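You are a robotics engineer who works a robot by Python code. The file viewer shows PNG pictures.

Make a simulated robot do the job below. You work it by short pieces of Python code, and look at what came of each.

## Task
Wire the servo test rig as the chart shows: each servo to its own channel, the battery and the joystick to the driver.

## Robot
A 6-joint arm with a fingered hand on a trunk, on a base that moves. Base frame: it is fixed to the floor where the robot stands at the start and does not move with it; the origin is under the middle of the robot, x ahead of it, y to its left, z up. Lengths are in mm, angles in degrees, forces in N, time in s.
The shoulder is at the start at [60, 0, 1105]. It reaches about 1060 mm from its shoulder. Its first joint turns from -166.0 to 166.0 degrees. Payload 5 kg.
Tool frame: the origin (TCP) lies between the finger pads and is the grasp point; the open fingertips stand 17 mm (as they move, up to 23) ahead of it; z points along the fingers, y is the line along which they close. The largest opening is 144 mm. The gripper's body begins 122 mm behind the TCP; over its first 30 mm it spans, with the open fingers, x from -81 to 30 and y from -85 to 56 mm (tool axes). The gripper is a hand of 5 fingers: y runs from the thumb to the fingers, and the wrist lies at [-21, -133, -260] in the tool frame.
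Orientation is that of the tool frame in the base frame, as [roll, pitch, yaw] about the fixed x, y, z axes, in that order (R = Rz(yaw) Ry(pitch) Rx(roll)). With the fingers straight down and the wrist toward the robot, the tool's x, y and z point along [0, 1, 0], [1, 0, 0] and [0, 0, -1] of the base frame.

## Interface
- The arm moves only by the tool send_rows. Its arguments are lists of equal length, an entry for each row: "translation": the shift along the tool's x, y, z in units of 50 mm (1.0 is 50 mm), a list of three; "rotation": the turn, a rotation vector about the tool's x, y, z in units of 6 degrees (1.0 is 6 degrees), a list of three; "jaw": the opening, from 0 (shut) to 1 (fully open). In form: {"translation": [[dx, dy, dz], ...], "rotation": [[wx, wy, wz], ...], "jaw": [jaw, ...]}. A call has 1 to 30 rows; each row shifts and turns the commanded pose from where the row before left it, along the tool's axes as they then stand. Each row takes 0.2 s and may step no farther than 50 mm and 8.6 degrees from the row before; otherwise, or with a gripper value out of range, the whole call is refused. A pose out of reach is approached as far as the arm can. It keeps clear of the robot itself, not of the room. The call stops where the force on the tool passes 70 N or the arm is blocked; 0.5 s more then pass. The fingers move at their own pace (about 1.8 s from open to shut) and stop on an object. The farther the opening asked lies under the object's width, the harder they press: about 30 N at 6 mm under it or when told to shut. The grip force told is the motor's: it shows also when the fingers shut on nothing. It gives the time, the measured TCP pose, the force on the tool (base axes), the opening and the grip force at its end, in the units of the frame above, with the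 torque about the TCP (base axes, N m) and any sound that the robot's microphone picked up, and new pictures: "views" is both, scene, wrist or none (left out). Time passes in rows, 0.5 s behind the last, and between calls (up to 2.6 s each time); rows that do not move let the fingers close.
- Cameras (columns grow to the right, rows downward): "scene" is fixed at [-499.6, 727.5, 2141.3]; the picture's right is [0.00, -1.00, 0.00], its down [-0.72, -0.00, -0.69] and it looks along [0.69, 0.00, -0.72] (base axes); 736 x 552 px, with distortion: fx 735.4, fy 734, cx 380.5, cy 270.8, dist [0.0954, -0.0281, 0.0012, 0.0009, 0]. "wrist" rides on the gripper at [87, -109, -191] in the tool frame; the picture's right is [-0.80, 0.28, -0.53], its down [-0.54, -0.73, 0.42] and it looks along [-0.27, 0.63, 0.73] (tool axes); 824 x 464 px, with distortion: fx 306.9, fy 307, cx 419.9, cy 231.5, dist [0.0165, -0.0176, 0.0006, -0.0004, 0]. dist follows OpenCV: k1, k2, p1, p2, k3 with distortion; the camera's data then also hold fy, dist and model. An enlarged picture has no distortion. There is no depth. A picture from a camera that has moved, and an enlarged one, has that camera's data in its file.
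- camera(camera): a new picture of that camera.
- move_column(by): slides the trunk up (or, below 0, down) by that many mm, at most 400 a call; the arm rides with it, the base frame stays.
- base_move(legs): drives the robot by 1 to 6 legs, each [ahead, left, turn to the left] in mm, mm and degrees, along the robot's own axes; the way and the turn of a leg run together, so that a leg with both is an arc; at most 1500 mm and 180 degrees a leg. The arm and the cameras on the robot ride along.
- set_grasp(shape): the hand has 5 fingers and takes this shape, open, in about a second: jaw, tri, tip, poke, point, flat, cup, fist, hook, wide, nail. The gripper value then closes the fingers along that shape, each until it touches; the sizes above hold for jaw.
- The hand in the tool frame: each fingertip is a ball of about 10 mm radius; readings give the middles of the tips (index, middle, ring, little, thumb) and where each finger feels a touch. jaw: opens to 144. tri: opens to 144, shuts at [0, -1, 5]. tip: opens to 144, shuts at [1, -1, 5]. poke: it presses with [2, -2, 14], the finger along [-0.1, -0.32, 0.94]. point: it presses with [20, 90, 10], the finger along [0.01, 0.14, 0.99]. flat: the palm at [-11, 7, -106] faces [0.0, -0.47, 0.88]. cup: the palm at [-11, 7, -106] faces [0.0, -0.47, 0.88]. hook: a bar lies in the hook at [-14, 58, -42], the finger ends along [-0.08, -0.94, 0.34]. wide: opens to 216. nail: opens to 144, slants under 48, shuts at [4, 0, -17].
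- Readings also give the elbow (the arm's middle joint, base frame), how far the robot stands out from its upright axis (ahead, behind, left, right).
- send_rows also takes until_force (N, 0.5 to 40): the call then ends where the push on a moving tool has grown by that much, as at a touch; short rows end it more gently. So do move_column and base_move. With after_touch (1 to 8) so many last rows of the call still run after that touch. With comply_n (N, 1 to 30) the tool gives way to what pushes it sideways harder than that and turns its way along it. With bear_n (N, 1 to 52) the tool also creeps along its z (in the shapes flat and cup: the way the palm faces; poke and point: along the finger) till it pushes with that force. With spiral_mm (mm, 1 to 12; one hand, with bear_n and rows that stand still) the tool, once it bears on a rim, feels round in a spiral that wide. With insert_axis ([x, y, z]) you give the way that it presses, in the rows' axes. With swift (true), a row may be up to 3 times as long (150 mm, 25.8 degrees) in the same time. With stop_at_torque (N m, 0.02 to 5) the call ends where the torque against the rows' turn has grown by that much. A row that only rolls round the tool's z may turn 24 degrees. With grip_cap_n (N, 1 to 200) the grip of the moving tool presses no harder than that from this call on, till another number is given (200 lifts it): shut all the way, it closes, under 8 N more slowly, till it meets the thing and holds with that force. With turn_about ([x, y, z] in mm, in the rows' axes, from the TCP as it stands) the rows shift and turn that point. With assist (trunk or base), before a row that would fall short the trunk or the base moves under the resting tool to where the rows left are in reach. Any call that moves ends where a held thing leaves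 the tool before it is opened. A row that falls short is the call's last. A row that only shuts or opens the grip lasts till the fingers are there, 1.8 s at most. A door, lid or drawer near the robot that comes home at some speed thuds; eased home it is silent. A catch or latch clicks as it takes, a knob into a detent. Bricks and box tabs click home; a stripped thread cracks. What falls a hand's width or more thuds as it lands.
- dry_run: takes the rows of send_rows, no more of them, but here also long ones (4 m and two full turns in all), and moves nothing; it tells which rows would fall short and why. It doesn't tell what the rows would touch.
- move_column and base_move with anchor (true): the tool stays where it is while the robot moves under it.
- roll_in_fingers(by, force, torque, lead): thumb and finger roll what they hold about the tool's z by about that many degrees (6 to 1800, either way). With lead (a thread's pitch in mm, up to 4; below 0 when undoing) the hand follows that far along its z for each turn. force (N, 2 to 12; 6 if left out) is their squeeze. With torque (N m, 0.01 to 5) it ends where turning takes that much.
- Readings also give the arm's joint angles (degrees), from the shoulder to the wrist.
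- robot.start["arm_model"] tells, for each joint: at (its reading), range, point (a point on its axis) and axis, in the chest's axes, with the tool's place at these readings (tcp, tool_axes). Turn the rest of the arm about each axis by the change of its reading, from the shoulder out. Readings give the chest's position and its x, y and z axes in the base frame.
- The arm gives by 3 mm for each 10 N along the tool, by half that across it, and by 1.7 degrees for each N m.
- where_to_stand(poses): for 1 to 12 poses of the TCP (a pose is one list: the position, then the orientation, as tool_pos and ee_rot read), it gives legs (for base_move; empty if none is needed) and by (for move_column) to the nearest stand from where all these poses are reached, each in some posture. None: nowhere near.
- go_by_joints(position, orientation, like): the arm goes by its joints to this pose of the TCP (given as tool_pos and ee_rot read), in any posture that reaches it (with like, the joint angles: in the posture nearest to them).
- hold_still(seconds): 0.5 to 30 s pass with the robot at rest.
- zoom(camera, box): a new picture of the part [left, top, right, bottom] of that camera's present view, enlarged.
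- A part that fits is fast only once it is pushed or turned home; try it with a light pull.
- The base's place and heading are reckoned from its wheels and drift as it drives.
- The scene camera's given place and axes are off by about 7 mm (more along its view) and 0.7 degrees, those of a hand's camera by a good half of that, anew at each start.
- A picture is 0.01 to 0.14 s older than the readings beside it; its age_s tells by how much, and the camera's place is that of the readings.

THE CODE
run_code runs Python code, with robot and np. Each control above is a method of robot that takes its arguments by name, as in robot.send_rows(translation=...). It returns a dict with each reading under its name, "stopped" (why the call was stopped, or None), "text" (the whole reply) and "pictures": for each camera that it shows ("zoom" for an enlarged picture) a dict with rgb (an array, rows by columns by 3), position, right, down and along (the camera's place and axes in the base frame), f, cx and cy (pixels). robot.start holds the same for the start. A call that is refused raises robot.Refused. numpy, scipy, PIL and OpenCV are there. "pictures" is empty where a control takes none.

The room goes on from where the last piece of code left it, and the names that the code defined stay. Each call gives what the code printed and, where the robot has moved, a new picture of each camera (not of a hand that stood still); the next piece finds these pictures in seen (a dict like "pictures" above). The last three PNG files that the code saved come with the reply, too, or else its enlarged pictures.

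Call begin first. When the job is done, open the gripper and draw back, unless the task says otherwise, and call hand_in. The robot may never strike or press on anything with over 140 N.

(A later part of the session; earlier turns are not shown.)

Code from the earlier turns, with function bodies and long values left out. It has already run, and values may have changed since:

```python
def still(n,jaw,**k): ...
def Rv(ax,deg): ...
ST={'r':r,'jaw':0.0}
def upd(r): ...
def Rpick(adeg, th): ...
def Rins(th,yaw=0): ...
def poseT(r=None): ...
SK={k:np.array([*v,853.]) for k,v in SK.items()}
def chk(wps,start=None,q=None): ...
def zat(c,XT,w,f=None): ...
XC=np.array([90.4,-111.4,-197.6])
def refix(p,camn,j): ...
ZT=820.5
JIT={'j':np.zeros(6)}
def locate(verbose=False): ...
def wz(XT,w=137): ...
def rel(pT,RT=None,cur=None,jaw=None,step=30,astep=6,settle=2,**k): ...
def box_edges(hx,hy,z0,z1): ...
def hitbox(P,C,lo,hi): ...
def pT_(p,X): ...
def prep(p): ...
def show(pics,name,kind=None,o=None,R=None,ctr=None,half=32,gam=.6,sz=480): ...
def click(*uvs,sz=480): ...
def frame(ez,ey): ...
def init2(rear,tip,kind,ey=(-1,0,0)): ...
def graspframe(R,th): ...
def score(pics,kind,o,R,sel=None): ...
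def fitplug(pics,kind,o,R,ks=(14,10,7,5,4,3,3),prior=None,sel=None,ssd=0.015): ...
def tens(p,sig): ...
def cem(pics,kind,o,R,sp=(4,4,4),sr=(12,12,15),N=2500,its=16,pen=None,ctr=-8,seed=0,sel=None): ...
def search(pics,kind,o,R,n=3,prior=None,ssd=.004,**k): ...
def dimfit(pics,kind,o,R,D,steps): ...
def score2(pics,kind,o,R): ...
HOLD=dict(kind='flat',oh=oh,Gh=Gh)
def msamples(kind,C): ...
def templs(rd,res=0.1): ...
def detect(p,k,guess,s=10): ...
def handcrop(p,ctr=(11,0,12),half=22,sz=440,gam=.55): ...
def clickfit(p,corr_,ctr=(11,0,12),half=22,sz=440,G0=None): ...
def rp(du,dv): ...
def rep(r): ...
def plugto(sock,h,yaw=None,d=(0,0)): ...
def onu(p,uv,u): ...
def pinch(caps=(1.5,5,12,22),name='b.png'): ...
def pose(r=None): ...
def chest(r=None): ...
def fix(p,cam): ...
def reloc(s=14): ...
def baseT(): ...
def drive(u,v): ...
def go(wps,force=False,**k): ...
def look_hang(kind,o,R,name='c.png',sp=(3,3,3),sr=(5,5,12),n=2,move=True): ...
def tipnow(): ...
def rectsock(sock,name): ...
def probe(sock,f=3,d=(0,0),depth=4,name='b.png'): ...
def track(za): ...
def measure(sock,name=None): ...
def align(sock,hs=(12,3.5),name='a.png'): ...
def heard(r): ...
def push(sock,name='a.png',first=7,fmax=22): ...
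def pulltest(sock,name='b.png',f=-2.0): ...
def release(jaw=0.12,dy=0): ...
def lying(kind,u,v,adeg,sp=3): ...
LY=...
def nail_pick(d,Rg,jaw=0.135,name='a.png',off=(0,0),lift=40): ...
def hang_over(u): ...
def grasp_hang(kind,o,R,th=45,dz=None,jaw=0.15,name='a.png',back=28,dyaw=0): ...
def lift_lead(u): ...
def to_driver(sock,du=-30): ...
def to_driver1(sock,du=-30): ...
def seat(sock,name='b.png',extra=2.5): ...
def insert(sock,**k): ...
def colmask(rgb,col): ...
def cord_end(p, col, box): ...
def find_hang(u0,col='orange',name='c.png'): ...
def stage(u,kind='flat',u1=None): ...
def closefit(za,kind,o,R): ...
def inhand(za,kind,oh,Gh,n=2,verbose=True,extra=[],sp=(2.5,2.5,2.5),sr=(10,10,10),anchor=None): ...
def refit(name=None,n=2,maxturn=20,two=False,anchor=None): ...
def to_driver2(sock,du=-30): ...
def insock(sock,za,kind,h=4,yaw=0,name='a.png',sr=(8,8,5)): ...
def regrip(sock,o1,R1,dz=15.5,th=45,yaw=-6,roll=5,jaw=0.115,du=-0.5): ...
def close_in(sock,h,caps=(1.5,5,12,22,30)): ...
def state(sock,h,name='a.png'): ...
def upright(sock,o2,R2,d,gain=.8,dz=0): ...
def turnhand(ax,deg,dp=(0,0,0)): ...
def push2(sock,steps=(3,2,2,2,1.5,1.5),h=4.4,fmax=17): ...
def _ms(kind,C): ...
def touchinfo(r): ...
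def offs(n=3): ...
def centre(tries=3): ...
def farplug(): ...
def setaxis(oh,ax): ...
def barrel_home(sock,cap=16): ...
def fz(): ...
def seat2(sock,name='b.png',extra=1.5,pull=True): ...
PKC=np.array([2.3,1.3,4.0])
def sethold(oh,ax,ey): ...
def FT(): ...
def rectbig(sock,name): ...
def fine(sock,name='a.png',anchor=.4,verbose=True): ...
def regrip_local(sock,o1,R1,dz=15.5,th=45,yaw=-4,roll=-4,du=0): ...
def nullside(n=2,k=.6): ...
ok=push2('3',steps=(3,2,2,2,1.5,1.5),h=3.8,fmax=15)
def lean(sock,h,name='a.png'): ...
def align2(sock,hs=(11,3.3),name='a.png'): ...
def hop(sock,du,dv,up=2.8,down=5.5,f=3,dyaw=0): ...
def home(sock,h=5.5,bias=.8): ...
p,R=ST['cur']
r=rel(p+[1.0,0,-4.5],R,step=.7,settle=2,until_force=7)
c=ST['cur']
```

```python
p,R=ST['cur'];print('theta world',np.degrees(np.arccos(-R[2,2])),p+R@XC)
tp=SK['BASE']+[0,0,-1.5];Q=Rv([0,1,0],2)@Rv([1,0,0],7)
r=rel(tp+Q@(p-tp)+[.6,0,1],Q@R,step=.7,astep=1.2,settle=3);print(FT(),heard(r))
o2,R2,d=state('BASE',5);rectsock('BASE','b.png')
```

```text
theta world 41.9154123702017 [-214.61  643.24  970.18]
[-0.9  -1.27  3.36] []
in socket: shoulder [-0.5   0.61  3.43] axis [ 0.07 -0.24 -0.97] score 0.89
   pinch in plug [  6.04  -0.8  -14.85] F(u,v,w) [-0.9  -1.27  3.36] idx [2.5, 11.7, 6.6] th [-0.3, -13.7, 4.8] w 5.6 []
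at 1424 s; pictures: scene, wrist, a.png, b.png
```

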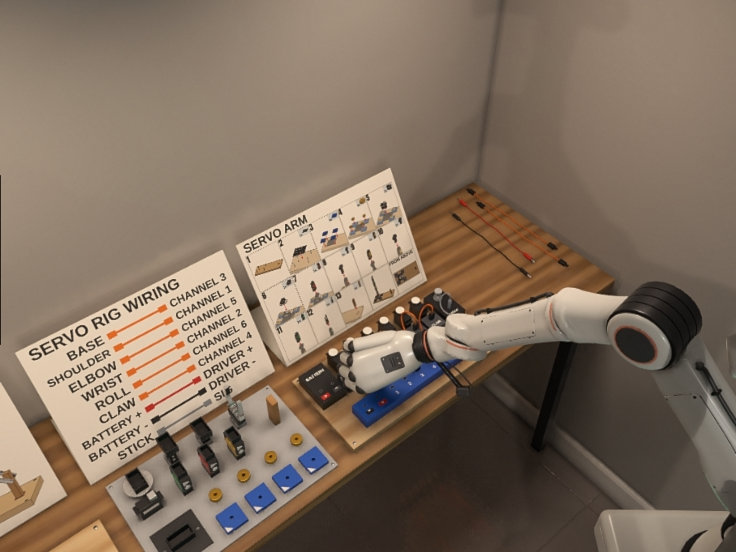

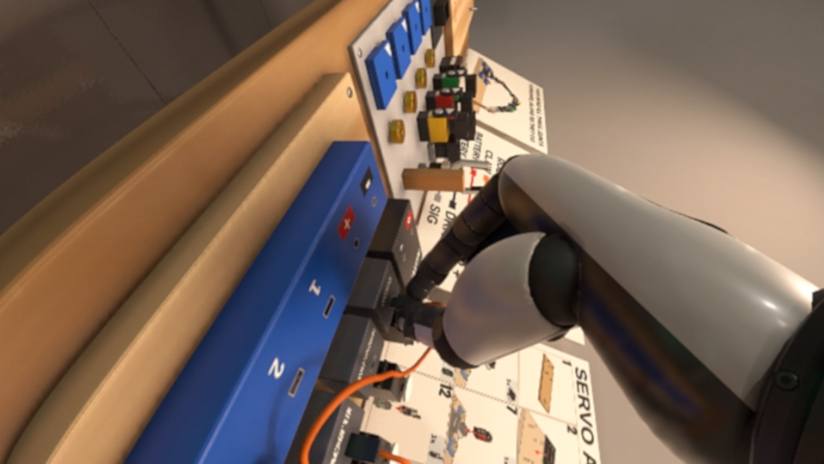

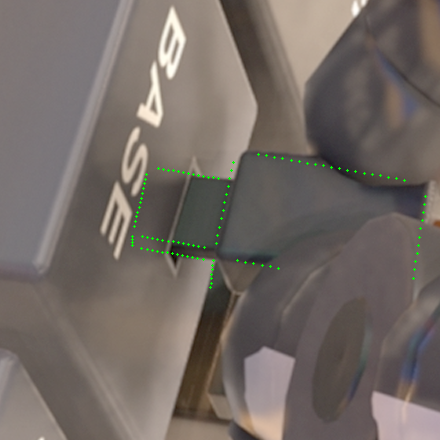

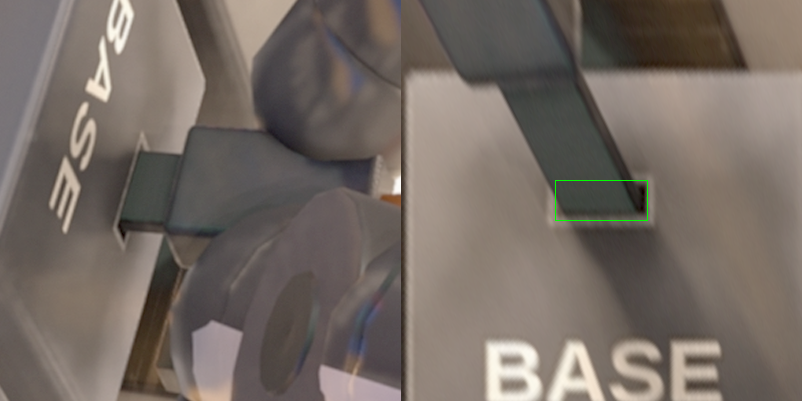

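```python
def home2(sock,h=4.8,steps=(2.5,2,2,1.5,1.5,1.5),fu=-2.0):
    a=0
    for dd in steps:
        p,R=ST['cur'];F=FT();du=float(np.clip((F[0]-fu)*.3+.1*dd,-.6,.9));dv=float(np.clip(F[1]*.45,-.8,.8))
        r=rel(p+[du,dv,-dd],R,step=.7,settle=2,until_force=10);hd=heard(r)
        if not ST.get('cur'): ST['cur']=poseT()
        a,h,d=lean(sock,h)
        if hd or r['contact_force'][2]>15 or r['fingertips'][4][0]<-4.5: break
    if hd:
        p,R=ST['cur'];r=rel(p+[0,0,-2.0],R,step=.7,settle=3);lean(sock,.6)
    c=ST['cur'];locate();rectsock(sock,'b.png');ST['cur']=c
    return bool(hd)
ok=home2('BASE');print(ok)
```

```text
lean -1.0 (tip to the right +) h 5.0 s 0.88 pinch [  2.51   0.81 -13.93] F [-1.23 -1.53  5.19] idx [2.5, 11.7, 6.6] th [-0.3, -13.7, 4.8] []
lean -0.2 (tip to the right +) h 4.3 s 0.88 pinch [  2.72   0.67 -13.72] F [-1.38 -1.05  8.5 ] idx [2.5, 11.7, 6.6] th [-1.4, -13.6, 4.1] []
lean -0.9 (tip to the right +) h 3.7 s 0.87 pinch [  3.87   0.67 -13.54] F [-2.22 -0.89 10.72] idx [2.5, 11.7, 6.6] th [-0.6, -14.2, 3.8] []
lean 1.0 (tip to the right +) h 3.4 s 0.87 pinch [  4.02   0.08 -13.64] F [-2.46 -0.41 12.71] idx [2.5, 11.7, 6.6] th [-1.6, -13.7, 4.0] []
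lean -1.0 (tip to the right +) h 2.0 s 0.85 pinch [  3.71   0.74 -13.06] F [-2.16  0.19 13.97] idx [2.5, 11.7, 6.6] th [-1.6, -13.7, 4.0] []
lean -3.7 (tip to the right +) h 0.8 s 0.89 pinch [  3.48   0.91 -14.35] F [-2.11  0.36 15.05] idx [2.5, 11.7, 6.6] th [0.0, -13.8, 3.4] []
False
at 1431 s; pictures: scene, wrist, a.png, b.png
```

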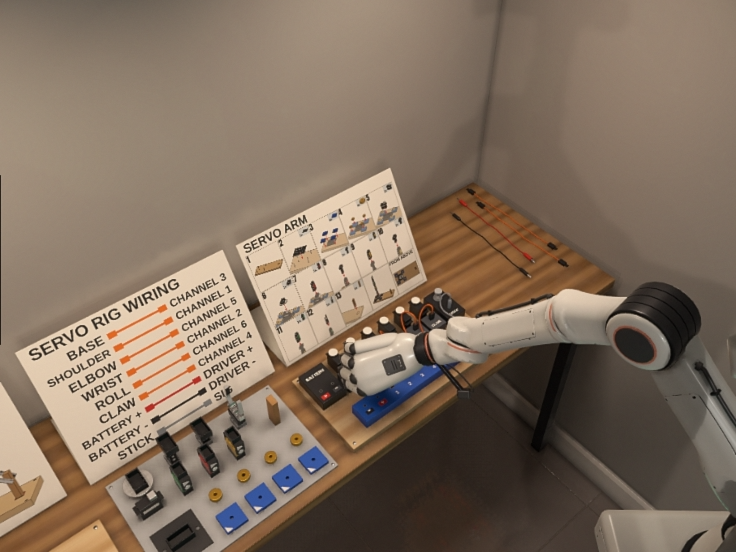

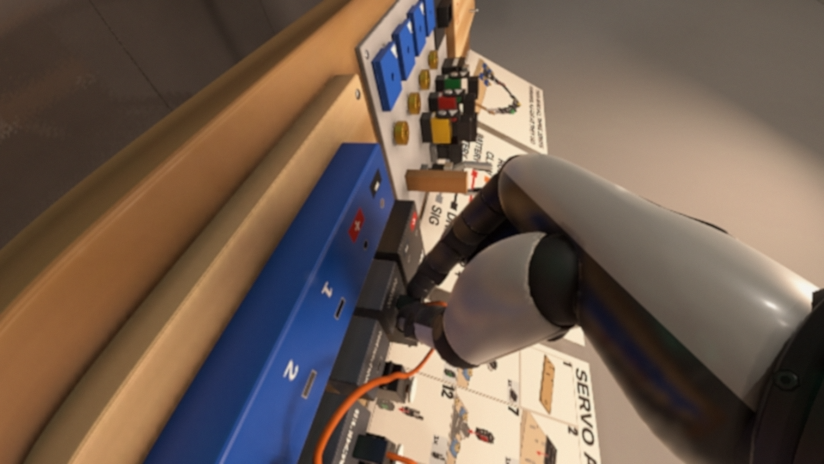

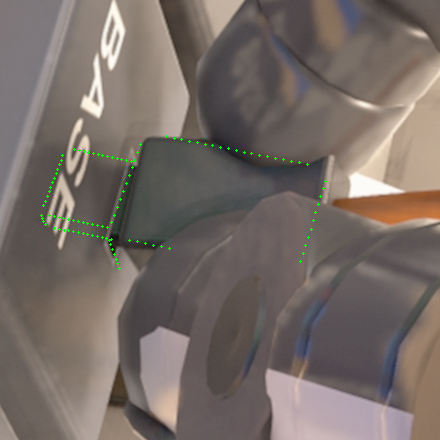

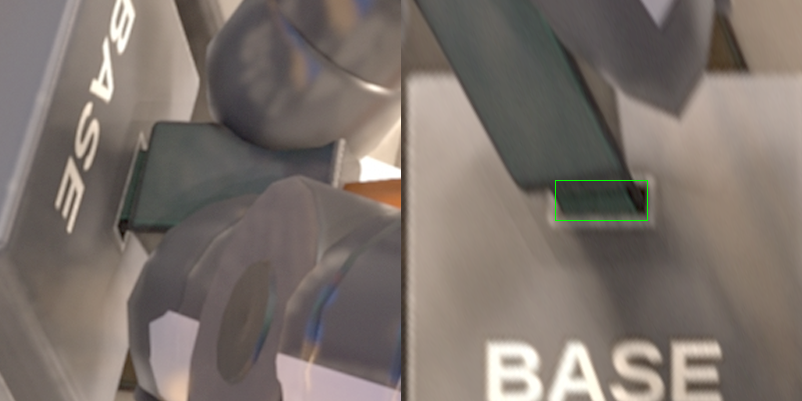

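```python
for i in range(3):
    p,R=ST['cur'];r=rel(p+[0,-.6,-1.3],R,step=.7,settle=2,until_force=8);hd=heard(r);print(FT(),hd,r.get('touch'))
    if not ST.get('cur'): ST['cur']=poseT()
    if hd or FT()[2]>19: break
c=ST['cur'];locate();rectsock('BASE','b.png');ST['cur']=c
```

```text
[-1.78  1.25 16.53] [] [[0.5, 5.7, 4.9], None, None, None, [0.2, -6.8, 3.9]]
[-1.66  1.46 16.51] [] [[1.5, 5.4, 5.7], None, None, None, [-2.8, -5.5, 3.6]]
[-2.36  0.34 14.08] ['heard: snap'] [[-0.1, 5.7, 5.0], None, None, None, [-2.6, -6.6, 3.9]]
at 1435 s; pictures: scene, wrist, b.png
```

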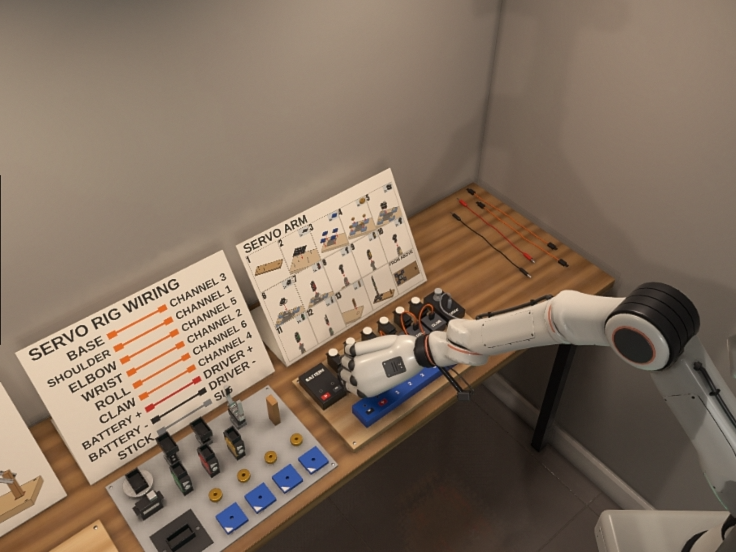

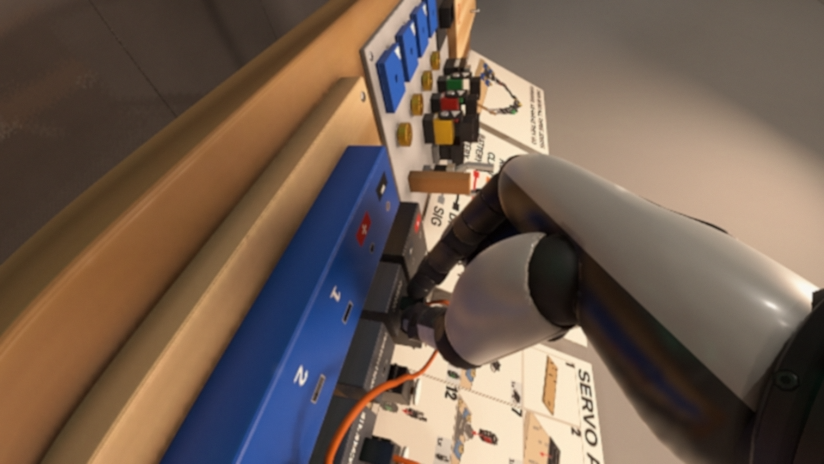

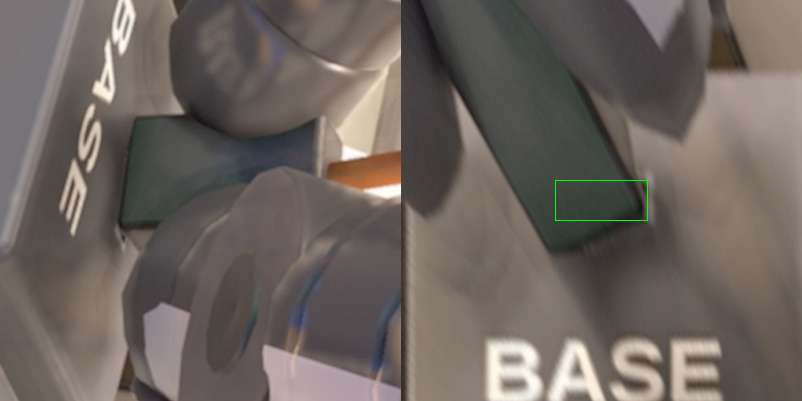

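```python
p,R=ST['cur'];r=rel(p+[2.2,0,1.5],R,step=.7,settle=3);print(FT());c=ST['cur'];locate();rectsock('BASE','a.png');ST['cur']=c
p,R=ST['cur'];r=rel(p+[-.8,0,3],R,step=1,settle=3);print(FT())
seat2('BASE',extra=0);release(jaw=0.115,dy=1.0)
upd(robot.hold_still(seconds=0.5));locate()
za=wz(SK['BASE']+[20,0,8],220);show([za],'c.png',ctr=SK['BASE']+[20,0,8],half=70,sz=700)
```

```text
[-4.37  1.55 11.44]
[-2.44  3.06  9.28]
seat [1.14, 3.41, 9.12]
pull [1.64, 7.28, -1.53] []
back down [0.77, 4.73, 5.33] []
{'contact_force': [-0.9, -0.3, -0.6], 'touch': None, 'width': 16.5, 'gripper_force': 0.0} [] None
at 1456 s; pictures: scene, wrist, a.png, b.png, c.png
```

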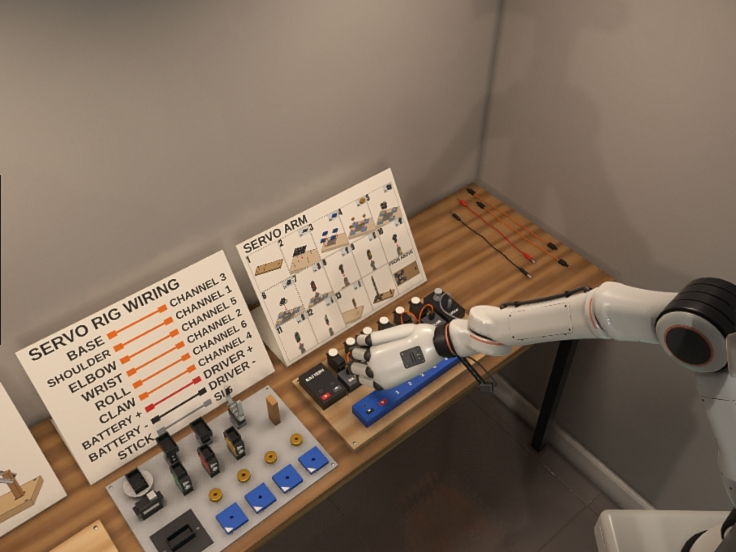

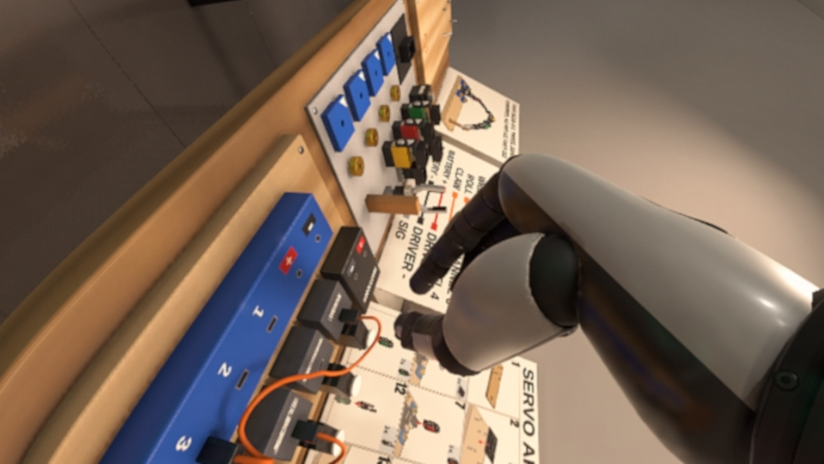

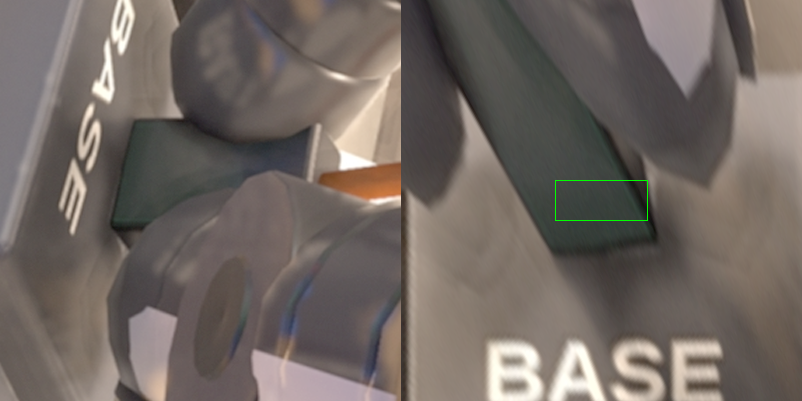

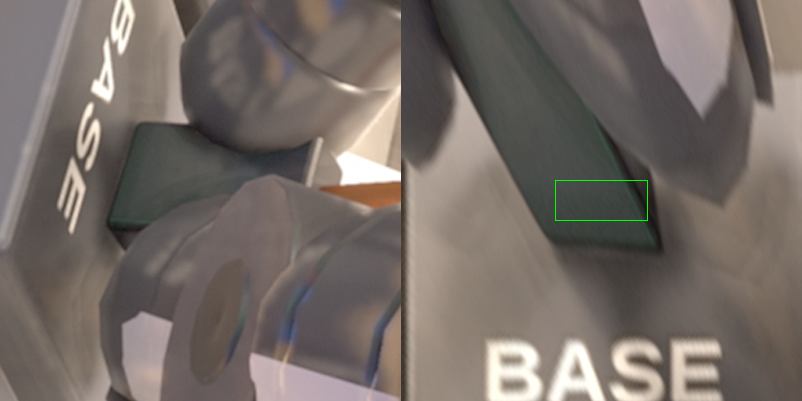

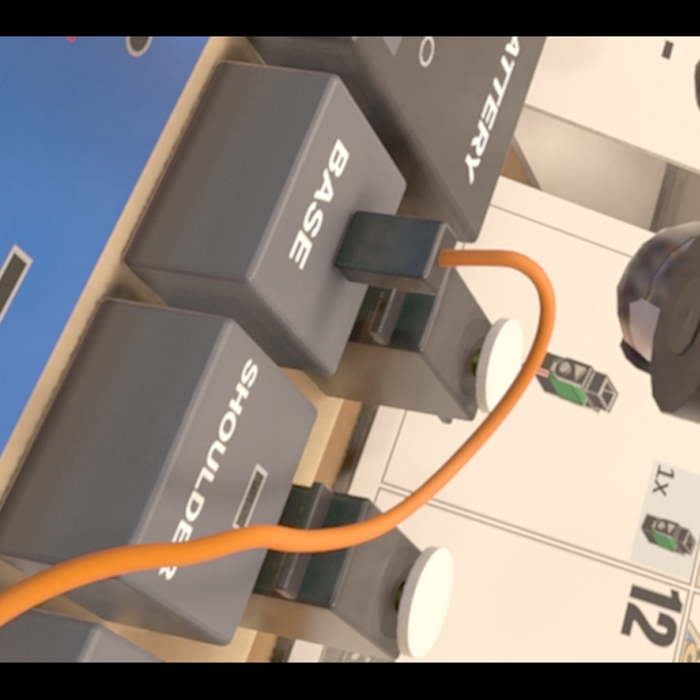

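```python
c=np.array([-460,870,880.]);za=wz(c,300)
go([([-300,720,1010],Rins(35)),([-20,660,1020],Rins(20))],step=18,astep=4,settle=0)
zb=zat('scene',c,130);show([za,zb],'a.png',ctr=c,half=110,sz=600);MAPS=ST['maps']
upd(robot.set_grasp(shape='poke'));upd(still(2,0.115));ST['jaw']=0.115;print(ST['r']['fingertips'])
drive(0,170);reloc()
Rs=Rins(25,-60)
for k in ('blackN','redN','o5N','o6N'):
    c=LY[k]['c'];s0=np.array([c[0]+18,c[1]+3,ZT+12]);print(k,chk([(s0+[0,0,70]-Rs@PKC,Rs),(s0-Rs@PKC,Rs),(s0+[-70,10,0]-Rs@PKC,Rs)]))
show([za,zb],'a.png',ctr=np.array([-460,870,880.]),half=110,sz=600)
```

```text
[[2.8, 0.6, 4.3], [-13.2, -5.8, -66.8], [-35.6, -10.0, -78.1], [-53.3, -12.5, -87.7], [9.0, -4.5, -57.9]]
base [  7.38 166.51] None
6 offset [2.15 0.65] sd [0.16 0.17]
reloc [-0.18  1.44  0.15] inliers 6 of 6
blackN {'ok': True, 'margin': 36, 'jump': 10, 'err': np.float64(0.0), 'umax': 271, 'q6min': 14, 'q': array([-24.,  32.,   0., 111., -58., -14.,  15.])}
redN {'ok': True, 'margin': 44, 'jump': 7, 'err': np.float64(0.0), 'umax': 291, 'q6min': 16, 'q': array([-20.,  37.,   0., 103., -81., -16.,  36.])}
o5N {'ok': True, 'margin': 36, 'jump': 6, 'err': np.float64(0.0), 'umax': 341, 'q6min': 22, 'q': array([-12.,  32.,   0., 111., -75., -22.,  27.])}
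o6N {'ok': False, 'margin': 49, 'jump': 5, 'err': np.float64(0.0), 'umax': 366, 'q6min': 22, 'q': array([-12.,  39.,   0.,  98., -92., -22.,  45.])}
at 1470 s; pictures: scene, wrist, a.png
```

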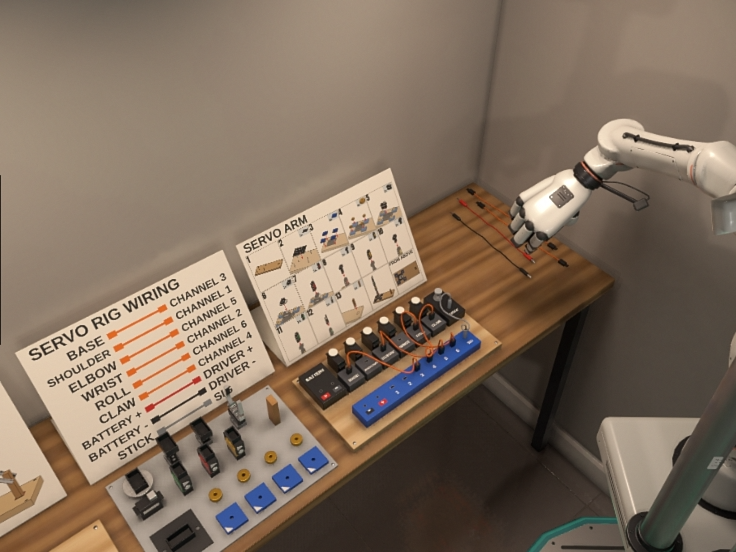

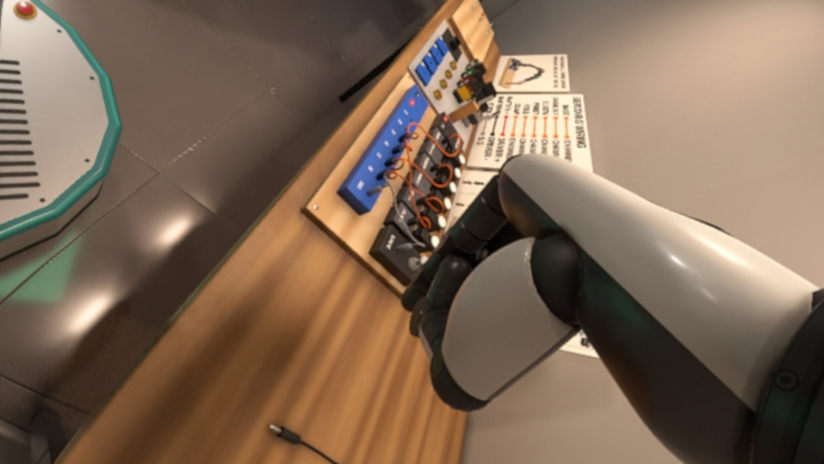

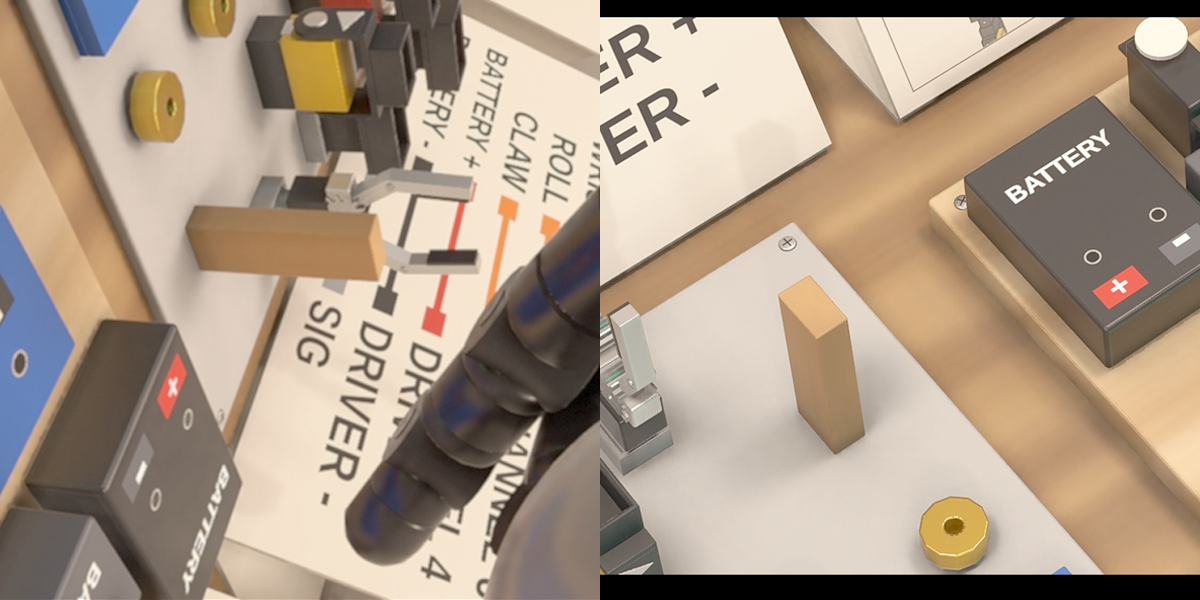

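```python
print('post top',click((375,248),(813,307),sz=600))
def sweep_in(c,Rs,gap=17,dv=3,force=False,name='a.png'):
    s0=np.array([c[0]+gap,c[1]+dv,ZT+12.5])
    go([(s0+[-10,-10,80]-Rs@PKC,Rs)],step=18,astep=4,force=force);locate(True)
    go([(s0+[0,0,14]-Rs@PKC,Rs)],step=10,until_force=3,force=force);p,R=locate(True)
    r=rel(s0-Rs@PKC,Rs,step=2,settle=1,until_force=2);rep(r)
    show([wz(c,220),zat('scene',c+[0,0,20],110)],name,ctr=c,half=70,sz=500)
    return s0
s0=sweep_in(LY['blackN']['c'],Rs)
```

```text
post top (array([-492.3 ,  873.94,  900.68]), [0.08, 0.08])
locate 0 [240.22 836.88 917.01] reading [240.93 837.81 917.  ]
locate 0 [250.43 844.38 851.31] reading [250.85 844.08 851.8 ]
{'contact_force': [0.4, 0.6, 0.0], 'touch': None, 'width': 0.2, 'gripper_force': 0.1} [] None
at 1479 s; pictures: scene, wrist, a.png
```

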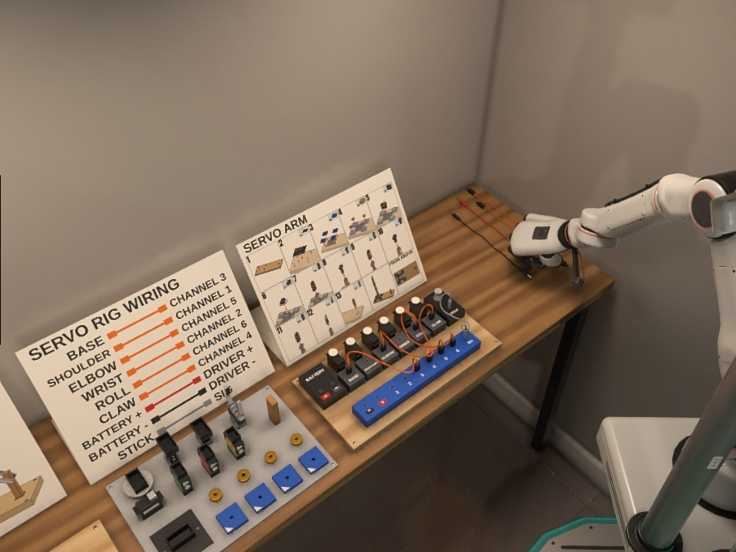

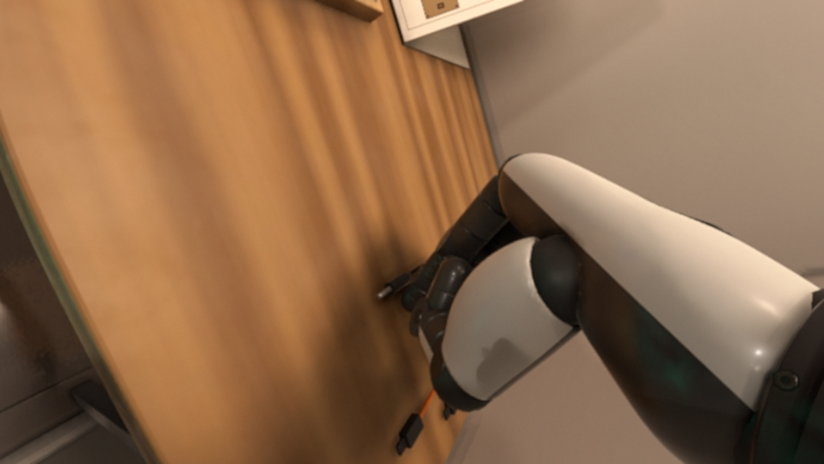

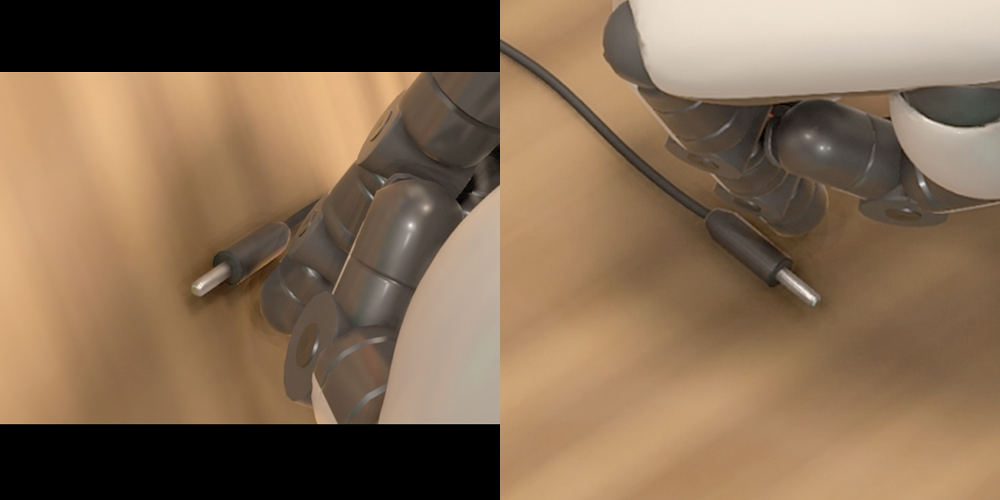

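```python
def sweep(s0,Rs,d,name='a.png',away=[60,700,980]):
    e=s0+[d[0],d[1],0];r=rel(e-Rs@PKC,Rs,step=3.5,settle=1,until_force=4);rep(r)
    show([wz(e,220),zat('scene',e+[0,0,20],110)],name,ctr=e,half=70,sz=500)
    p,R=poseT();rel(p+[4,0,35],R,cur=(p,R),step=7,settle=0);return e
e=sweep(s0,Rs,(-72,7))
go([([130,690,940],Rins(20,-15))],step=18,astep=5)
show([zat('scene',e,110)],'b.png',ctr=e,half=70,sz=500)
d=LY['blackN']=lying('barrel',e[0]-13,e[1],-115,sp=6);show([d['z']],'c.png','barrel',d['o'],d['R'],half=35,sz=400)
```

```text
{'contact_force': [-0.2, -0.2, 0.4], 'touch': None, 'width': 0.2, 'gripper_force': 0.1} [] None
barrel centre [166.29 859.92 825.01] dir -121.7 score 1.00 scale 1.008
at 1488 s; pictures: scene, wrist, a.png, b.png, c.png
```

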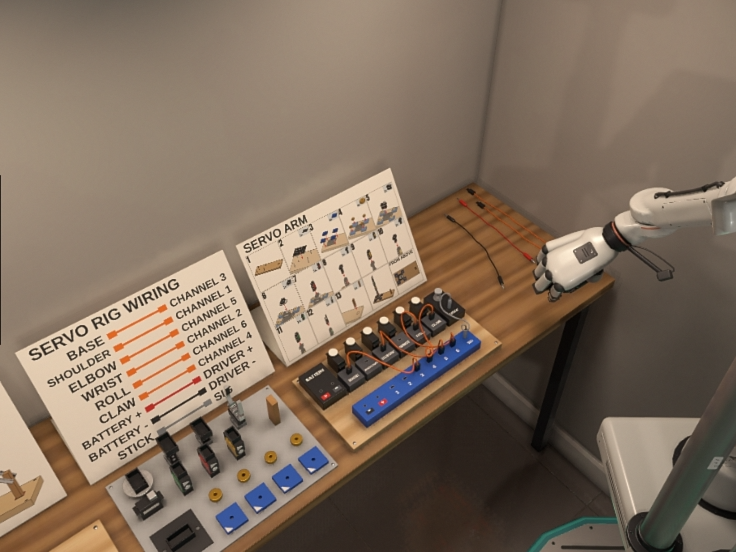

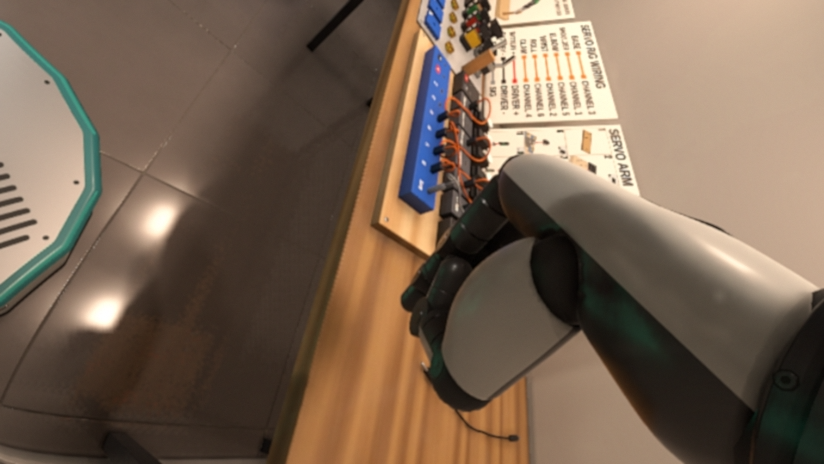

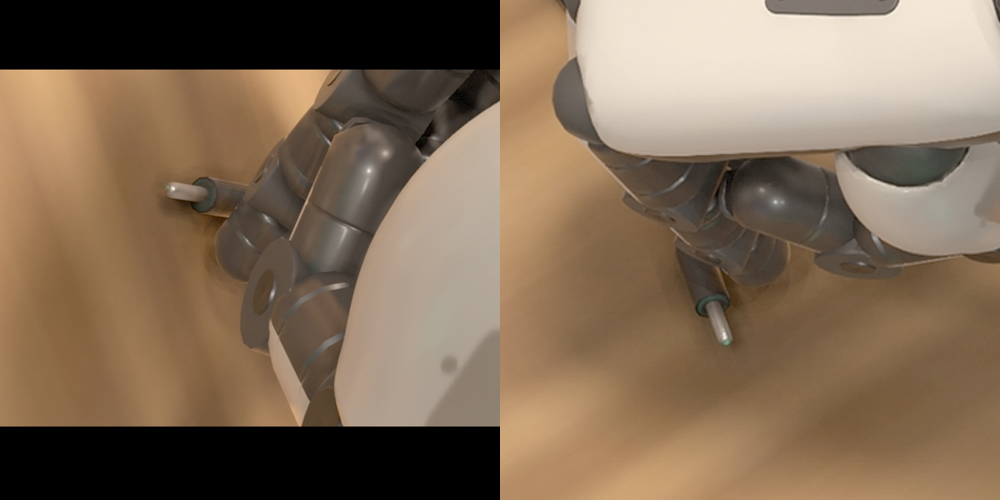

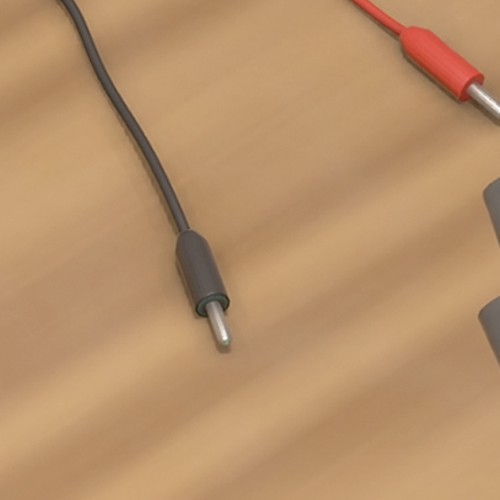

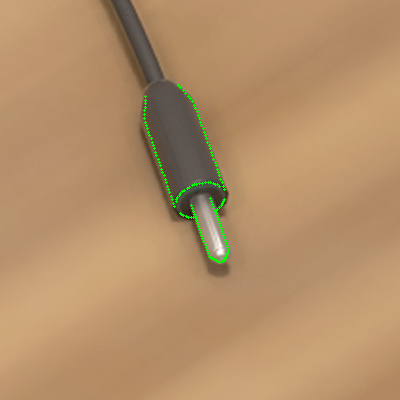

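```python
upd(robot.set_grasp(shape='nail'));upd(still(2,0.135));ST['jaw']=0.135
go([([140,760,950],Rins(5,-20))],step=18,astep=5,settle=0)
nail_pick(d,Rpick(d['a'],90),jaw=0.13)
o,R,s=stage(150,'barrel',150)
```

```text
locate 1 [169.03 861.23 870.16] reading [168.84 861.13 870.2 ]
locate 0 [167.1  861.91 826.62] reading [167.81 861.45 826.8 ]
STOP stopped in row 10: the force on the tool changed by as much as was asked; the commanded pose now lies on the row's line, as far along as the tool got
{'contact_force': [0.2, 1.2, 1.8], 'touch': [[9.1, 14.8, -5.8], None, None, None, None], 'width': 19.6, 'gripper_force': 0.2} [] stopped in row 10: the force on the tool changed by as much as was asked; the commanded pose now lies on the row's line, as far along as the tool got
locate 0 [167.01 862.11 813.82] reading [167.63 861.07 813.8 ]
{'contact_force': [-0.2, 0.5, 3.6], 'touch': [[5.3, 3.1, -11.1], None, None, None, [3.8, -6.0, -12.7]], 'width': 2.4, 'gripper_force': 4.9} [] None
{'contact_force': [-0.5, -0.7, -0.4], 'touch': [[2.9, 2.7, -10.1], None, None, None, [2.8, -5.3, -10.4]], 'width': 1.5, 'gripper_force': 5.2} [] None
{'contact_force': [-0.6, 0.3, -0.5], 'touch': [[2.2, 2.8, -9.9], None, None, None, [0.7, -4.7, -10.3]], 'width': 0.9, 'gripper_force': 8.0} [] None
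{'contact_force': [0.4, 0.9, -1.2], 'touch': [[1.9, 3.2, -9.6], None, None, None, [0.8, -5.0, -9.4]], 'width': 0.9, 'gripper_force': 7.9} [] None
hang [141.48 659.14 768.35] score 0.99 each [0.99, 0.98] axis [-0.09 -0.4  -0.91] yaw -0.4
at 1527 s; pictures: scene, wrist, a.png, c.png
```

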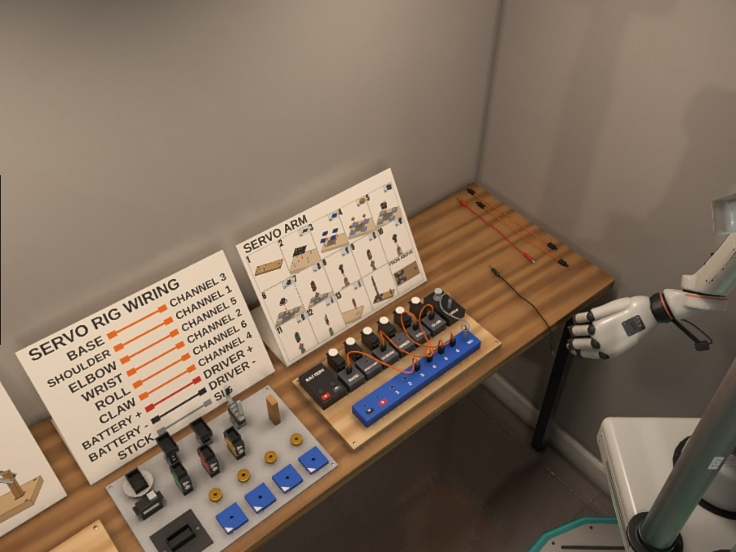

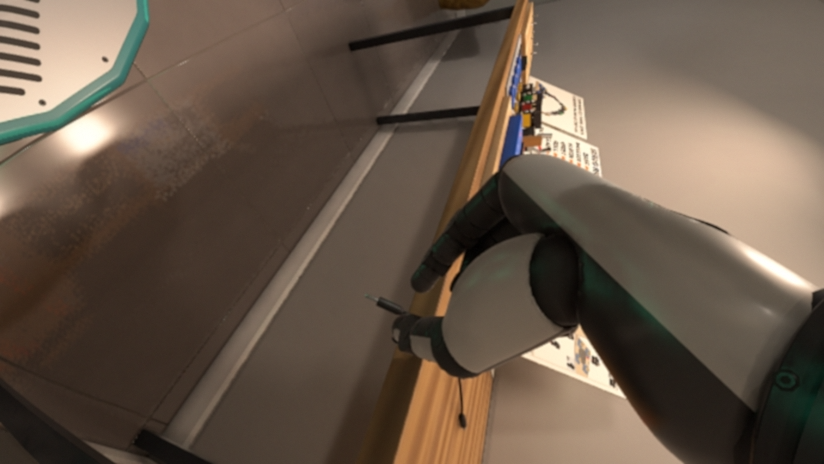

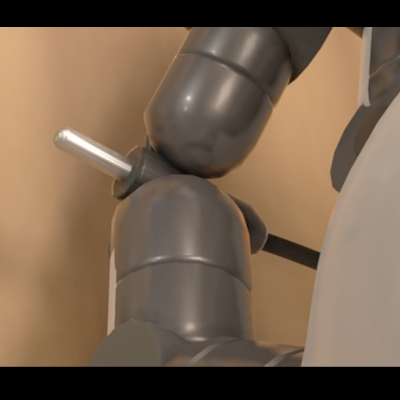

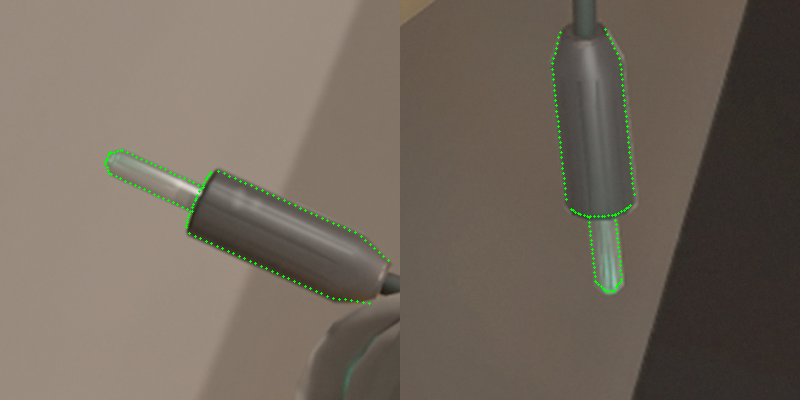

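```python
R=frame(R[:,2],[-1,0,0]);grasp_hang('barrel',o,R,th=45,dz=16.5)
ST['jaw']=0;upd(still(3,0,grip_cap_n=1.5));e=offs();print('offset',e)
if abs(e)<3.2: pinch(caps=(5,10));touchinfo(ST['r']);print(offs())
```

```text
pinch point in plug frame [ -3.2    2.14 -13.75] score 1.00 scale 1.007
offset -3.4266693181840857
at 1534 s; pictures: scene, wrist, a.png
```

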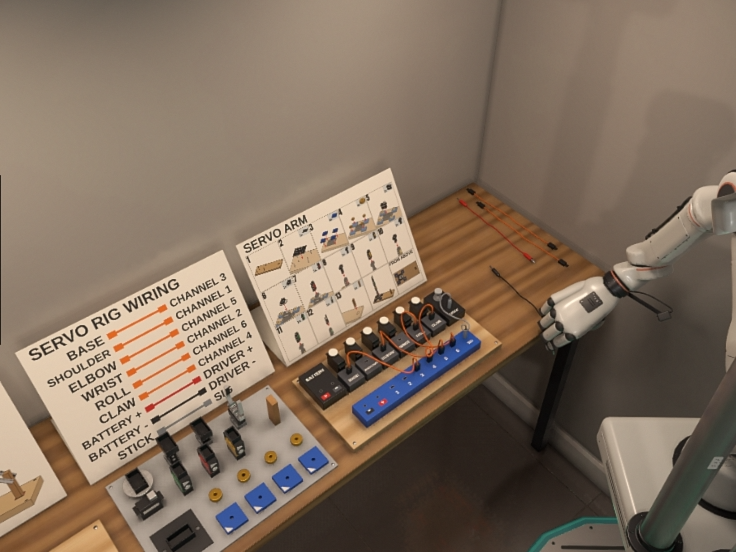

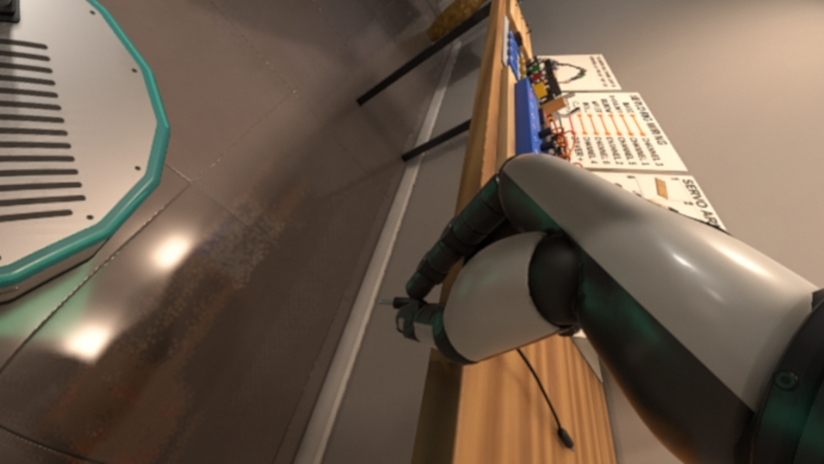

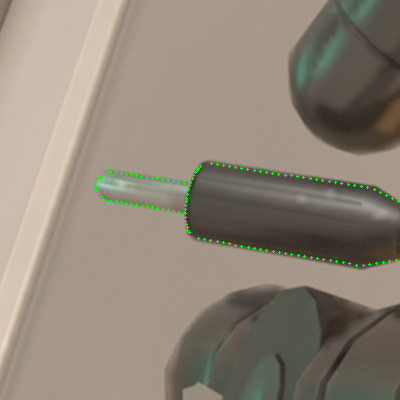

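```python
def quick_centre(e,jaw=0.085):
    g=HOLD['Gh'][:,0]*e/50
    T=[[0,0,0],(g/2).tolist(),(g/2).tolist(),[0,0,0],[0,0,0],[0,0,0]];ST['jaw']=0
    r=upd(robot.send_rows(translation=T,rotation=[[0,0,0]]*6,jaw=[jaw,jaw,jaw,jaw,0,0],grip_cap_n=1.5));ST['cur']=None
    r=upd(still(2,0));touchinfo(r);return r
r=quick_centre(-3.2)
p,Rt=poseT();JIT['j']=np.zeros(6);c=p+Rt@HOLD['oh'];show([wz(c,160)],'a.png',ctr=c,half=35,sz=500)
if r.get('touch'): print(offs())
```

```text
w 4.5 F 1.7 idx [ 1.5 13.8  6. ] th [ -0.4 -14.1   3.8] contact-tip (plug axes) [-0.92 -7.7   0.21] [-0.49  9.2   1.34]
-1.7255301237898149
at 1538 s; pictures: scene, wrist, a.png
```

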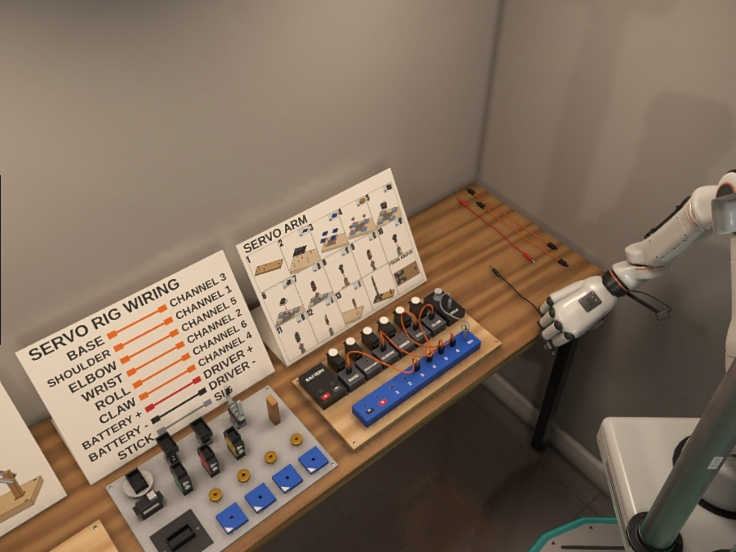

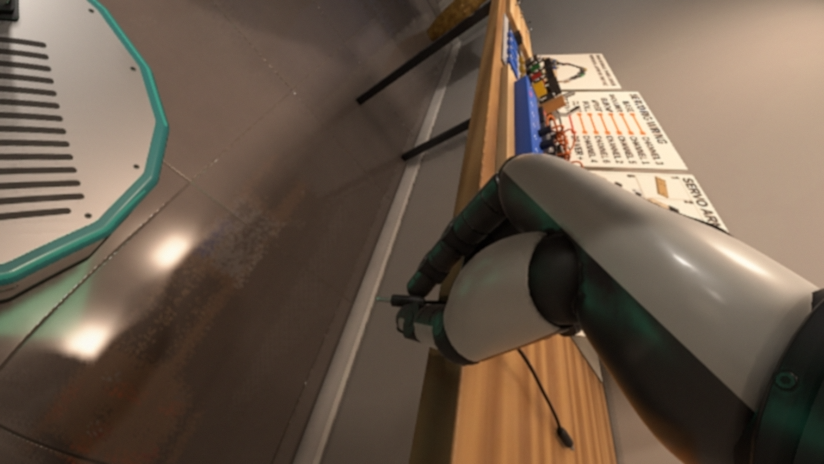

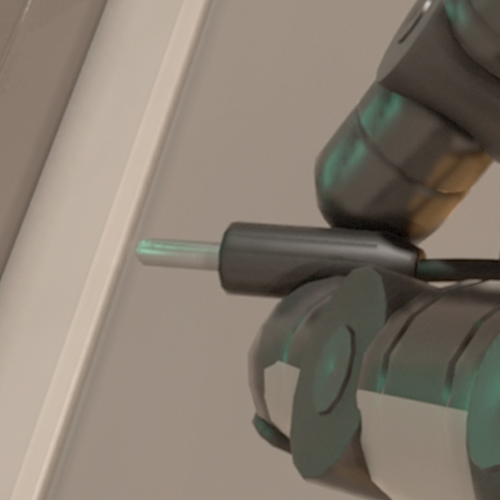

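```python
pinch(caps=(5,10));touchinfo(ST['r']);print(offs());print(HOLD)
tc=ST['r']['touch'];print([HOLD['Gh'].T@(np.array(tc[i])-HOLD['oh']) for i in (0,4)])
```

```text
5 4.9 5.5 [[-0.2, 5.9, 6.0], None, None, None, [1.1, -4.2, 5.2]]
10 5.4 9.8 [[0.5, 6.1, 6.4], None, None, None, [0.8, -4.1, 4.4]]
score 0.98 scale 1.004 shoulder [14.54 -1.16 17.2 ] axis [ 0.68 -0.1   0.73] theta 43.2 ey [0.07 1.   0.07] pinch in plug [ -1.62  -0.15 -18.39]
w 5.4 F 9.8 idx [ 2.6 13.4  6.3] th [ -0.6 -12.8   4.2] contact-tip (plug axes) [-1.6  -7.4  -0.64] [0.88 8.77 0.24]
0.4637763883835433
{'kind': 'barrel', 'oh': array([14.54, -1.16, 17.2 ]), 'Gh': array([[ 0.73,  0.07,  0.68],
       [-0.  ,  1.  , -0.1 ],
       [-0.68,  0.07,  0.73]]), 'yaw': 0}
[array([ -2.13,   5.83, -17.88]), array([ -1.06,  -4.89, -18.56])]
at 1540 s; pictures: scene, wrist, b.png
```

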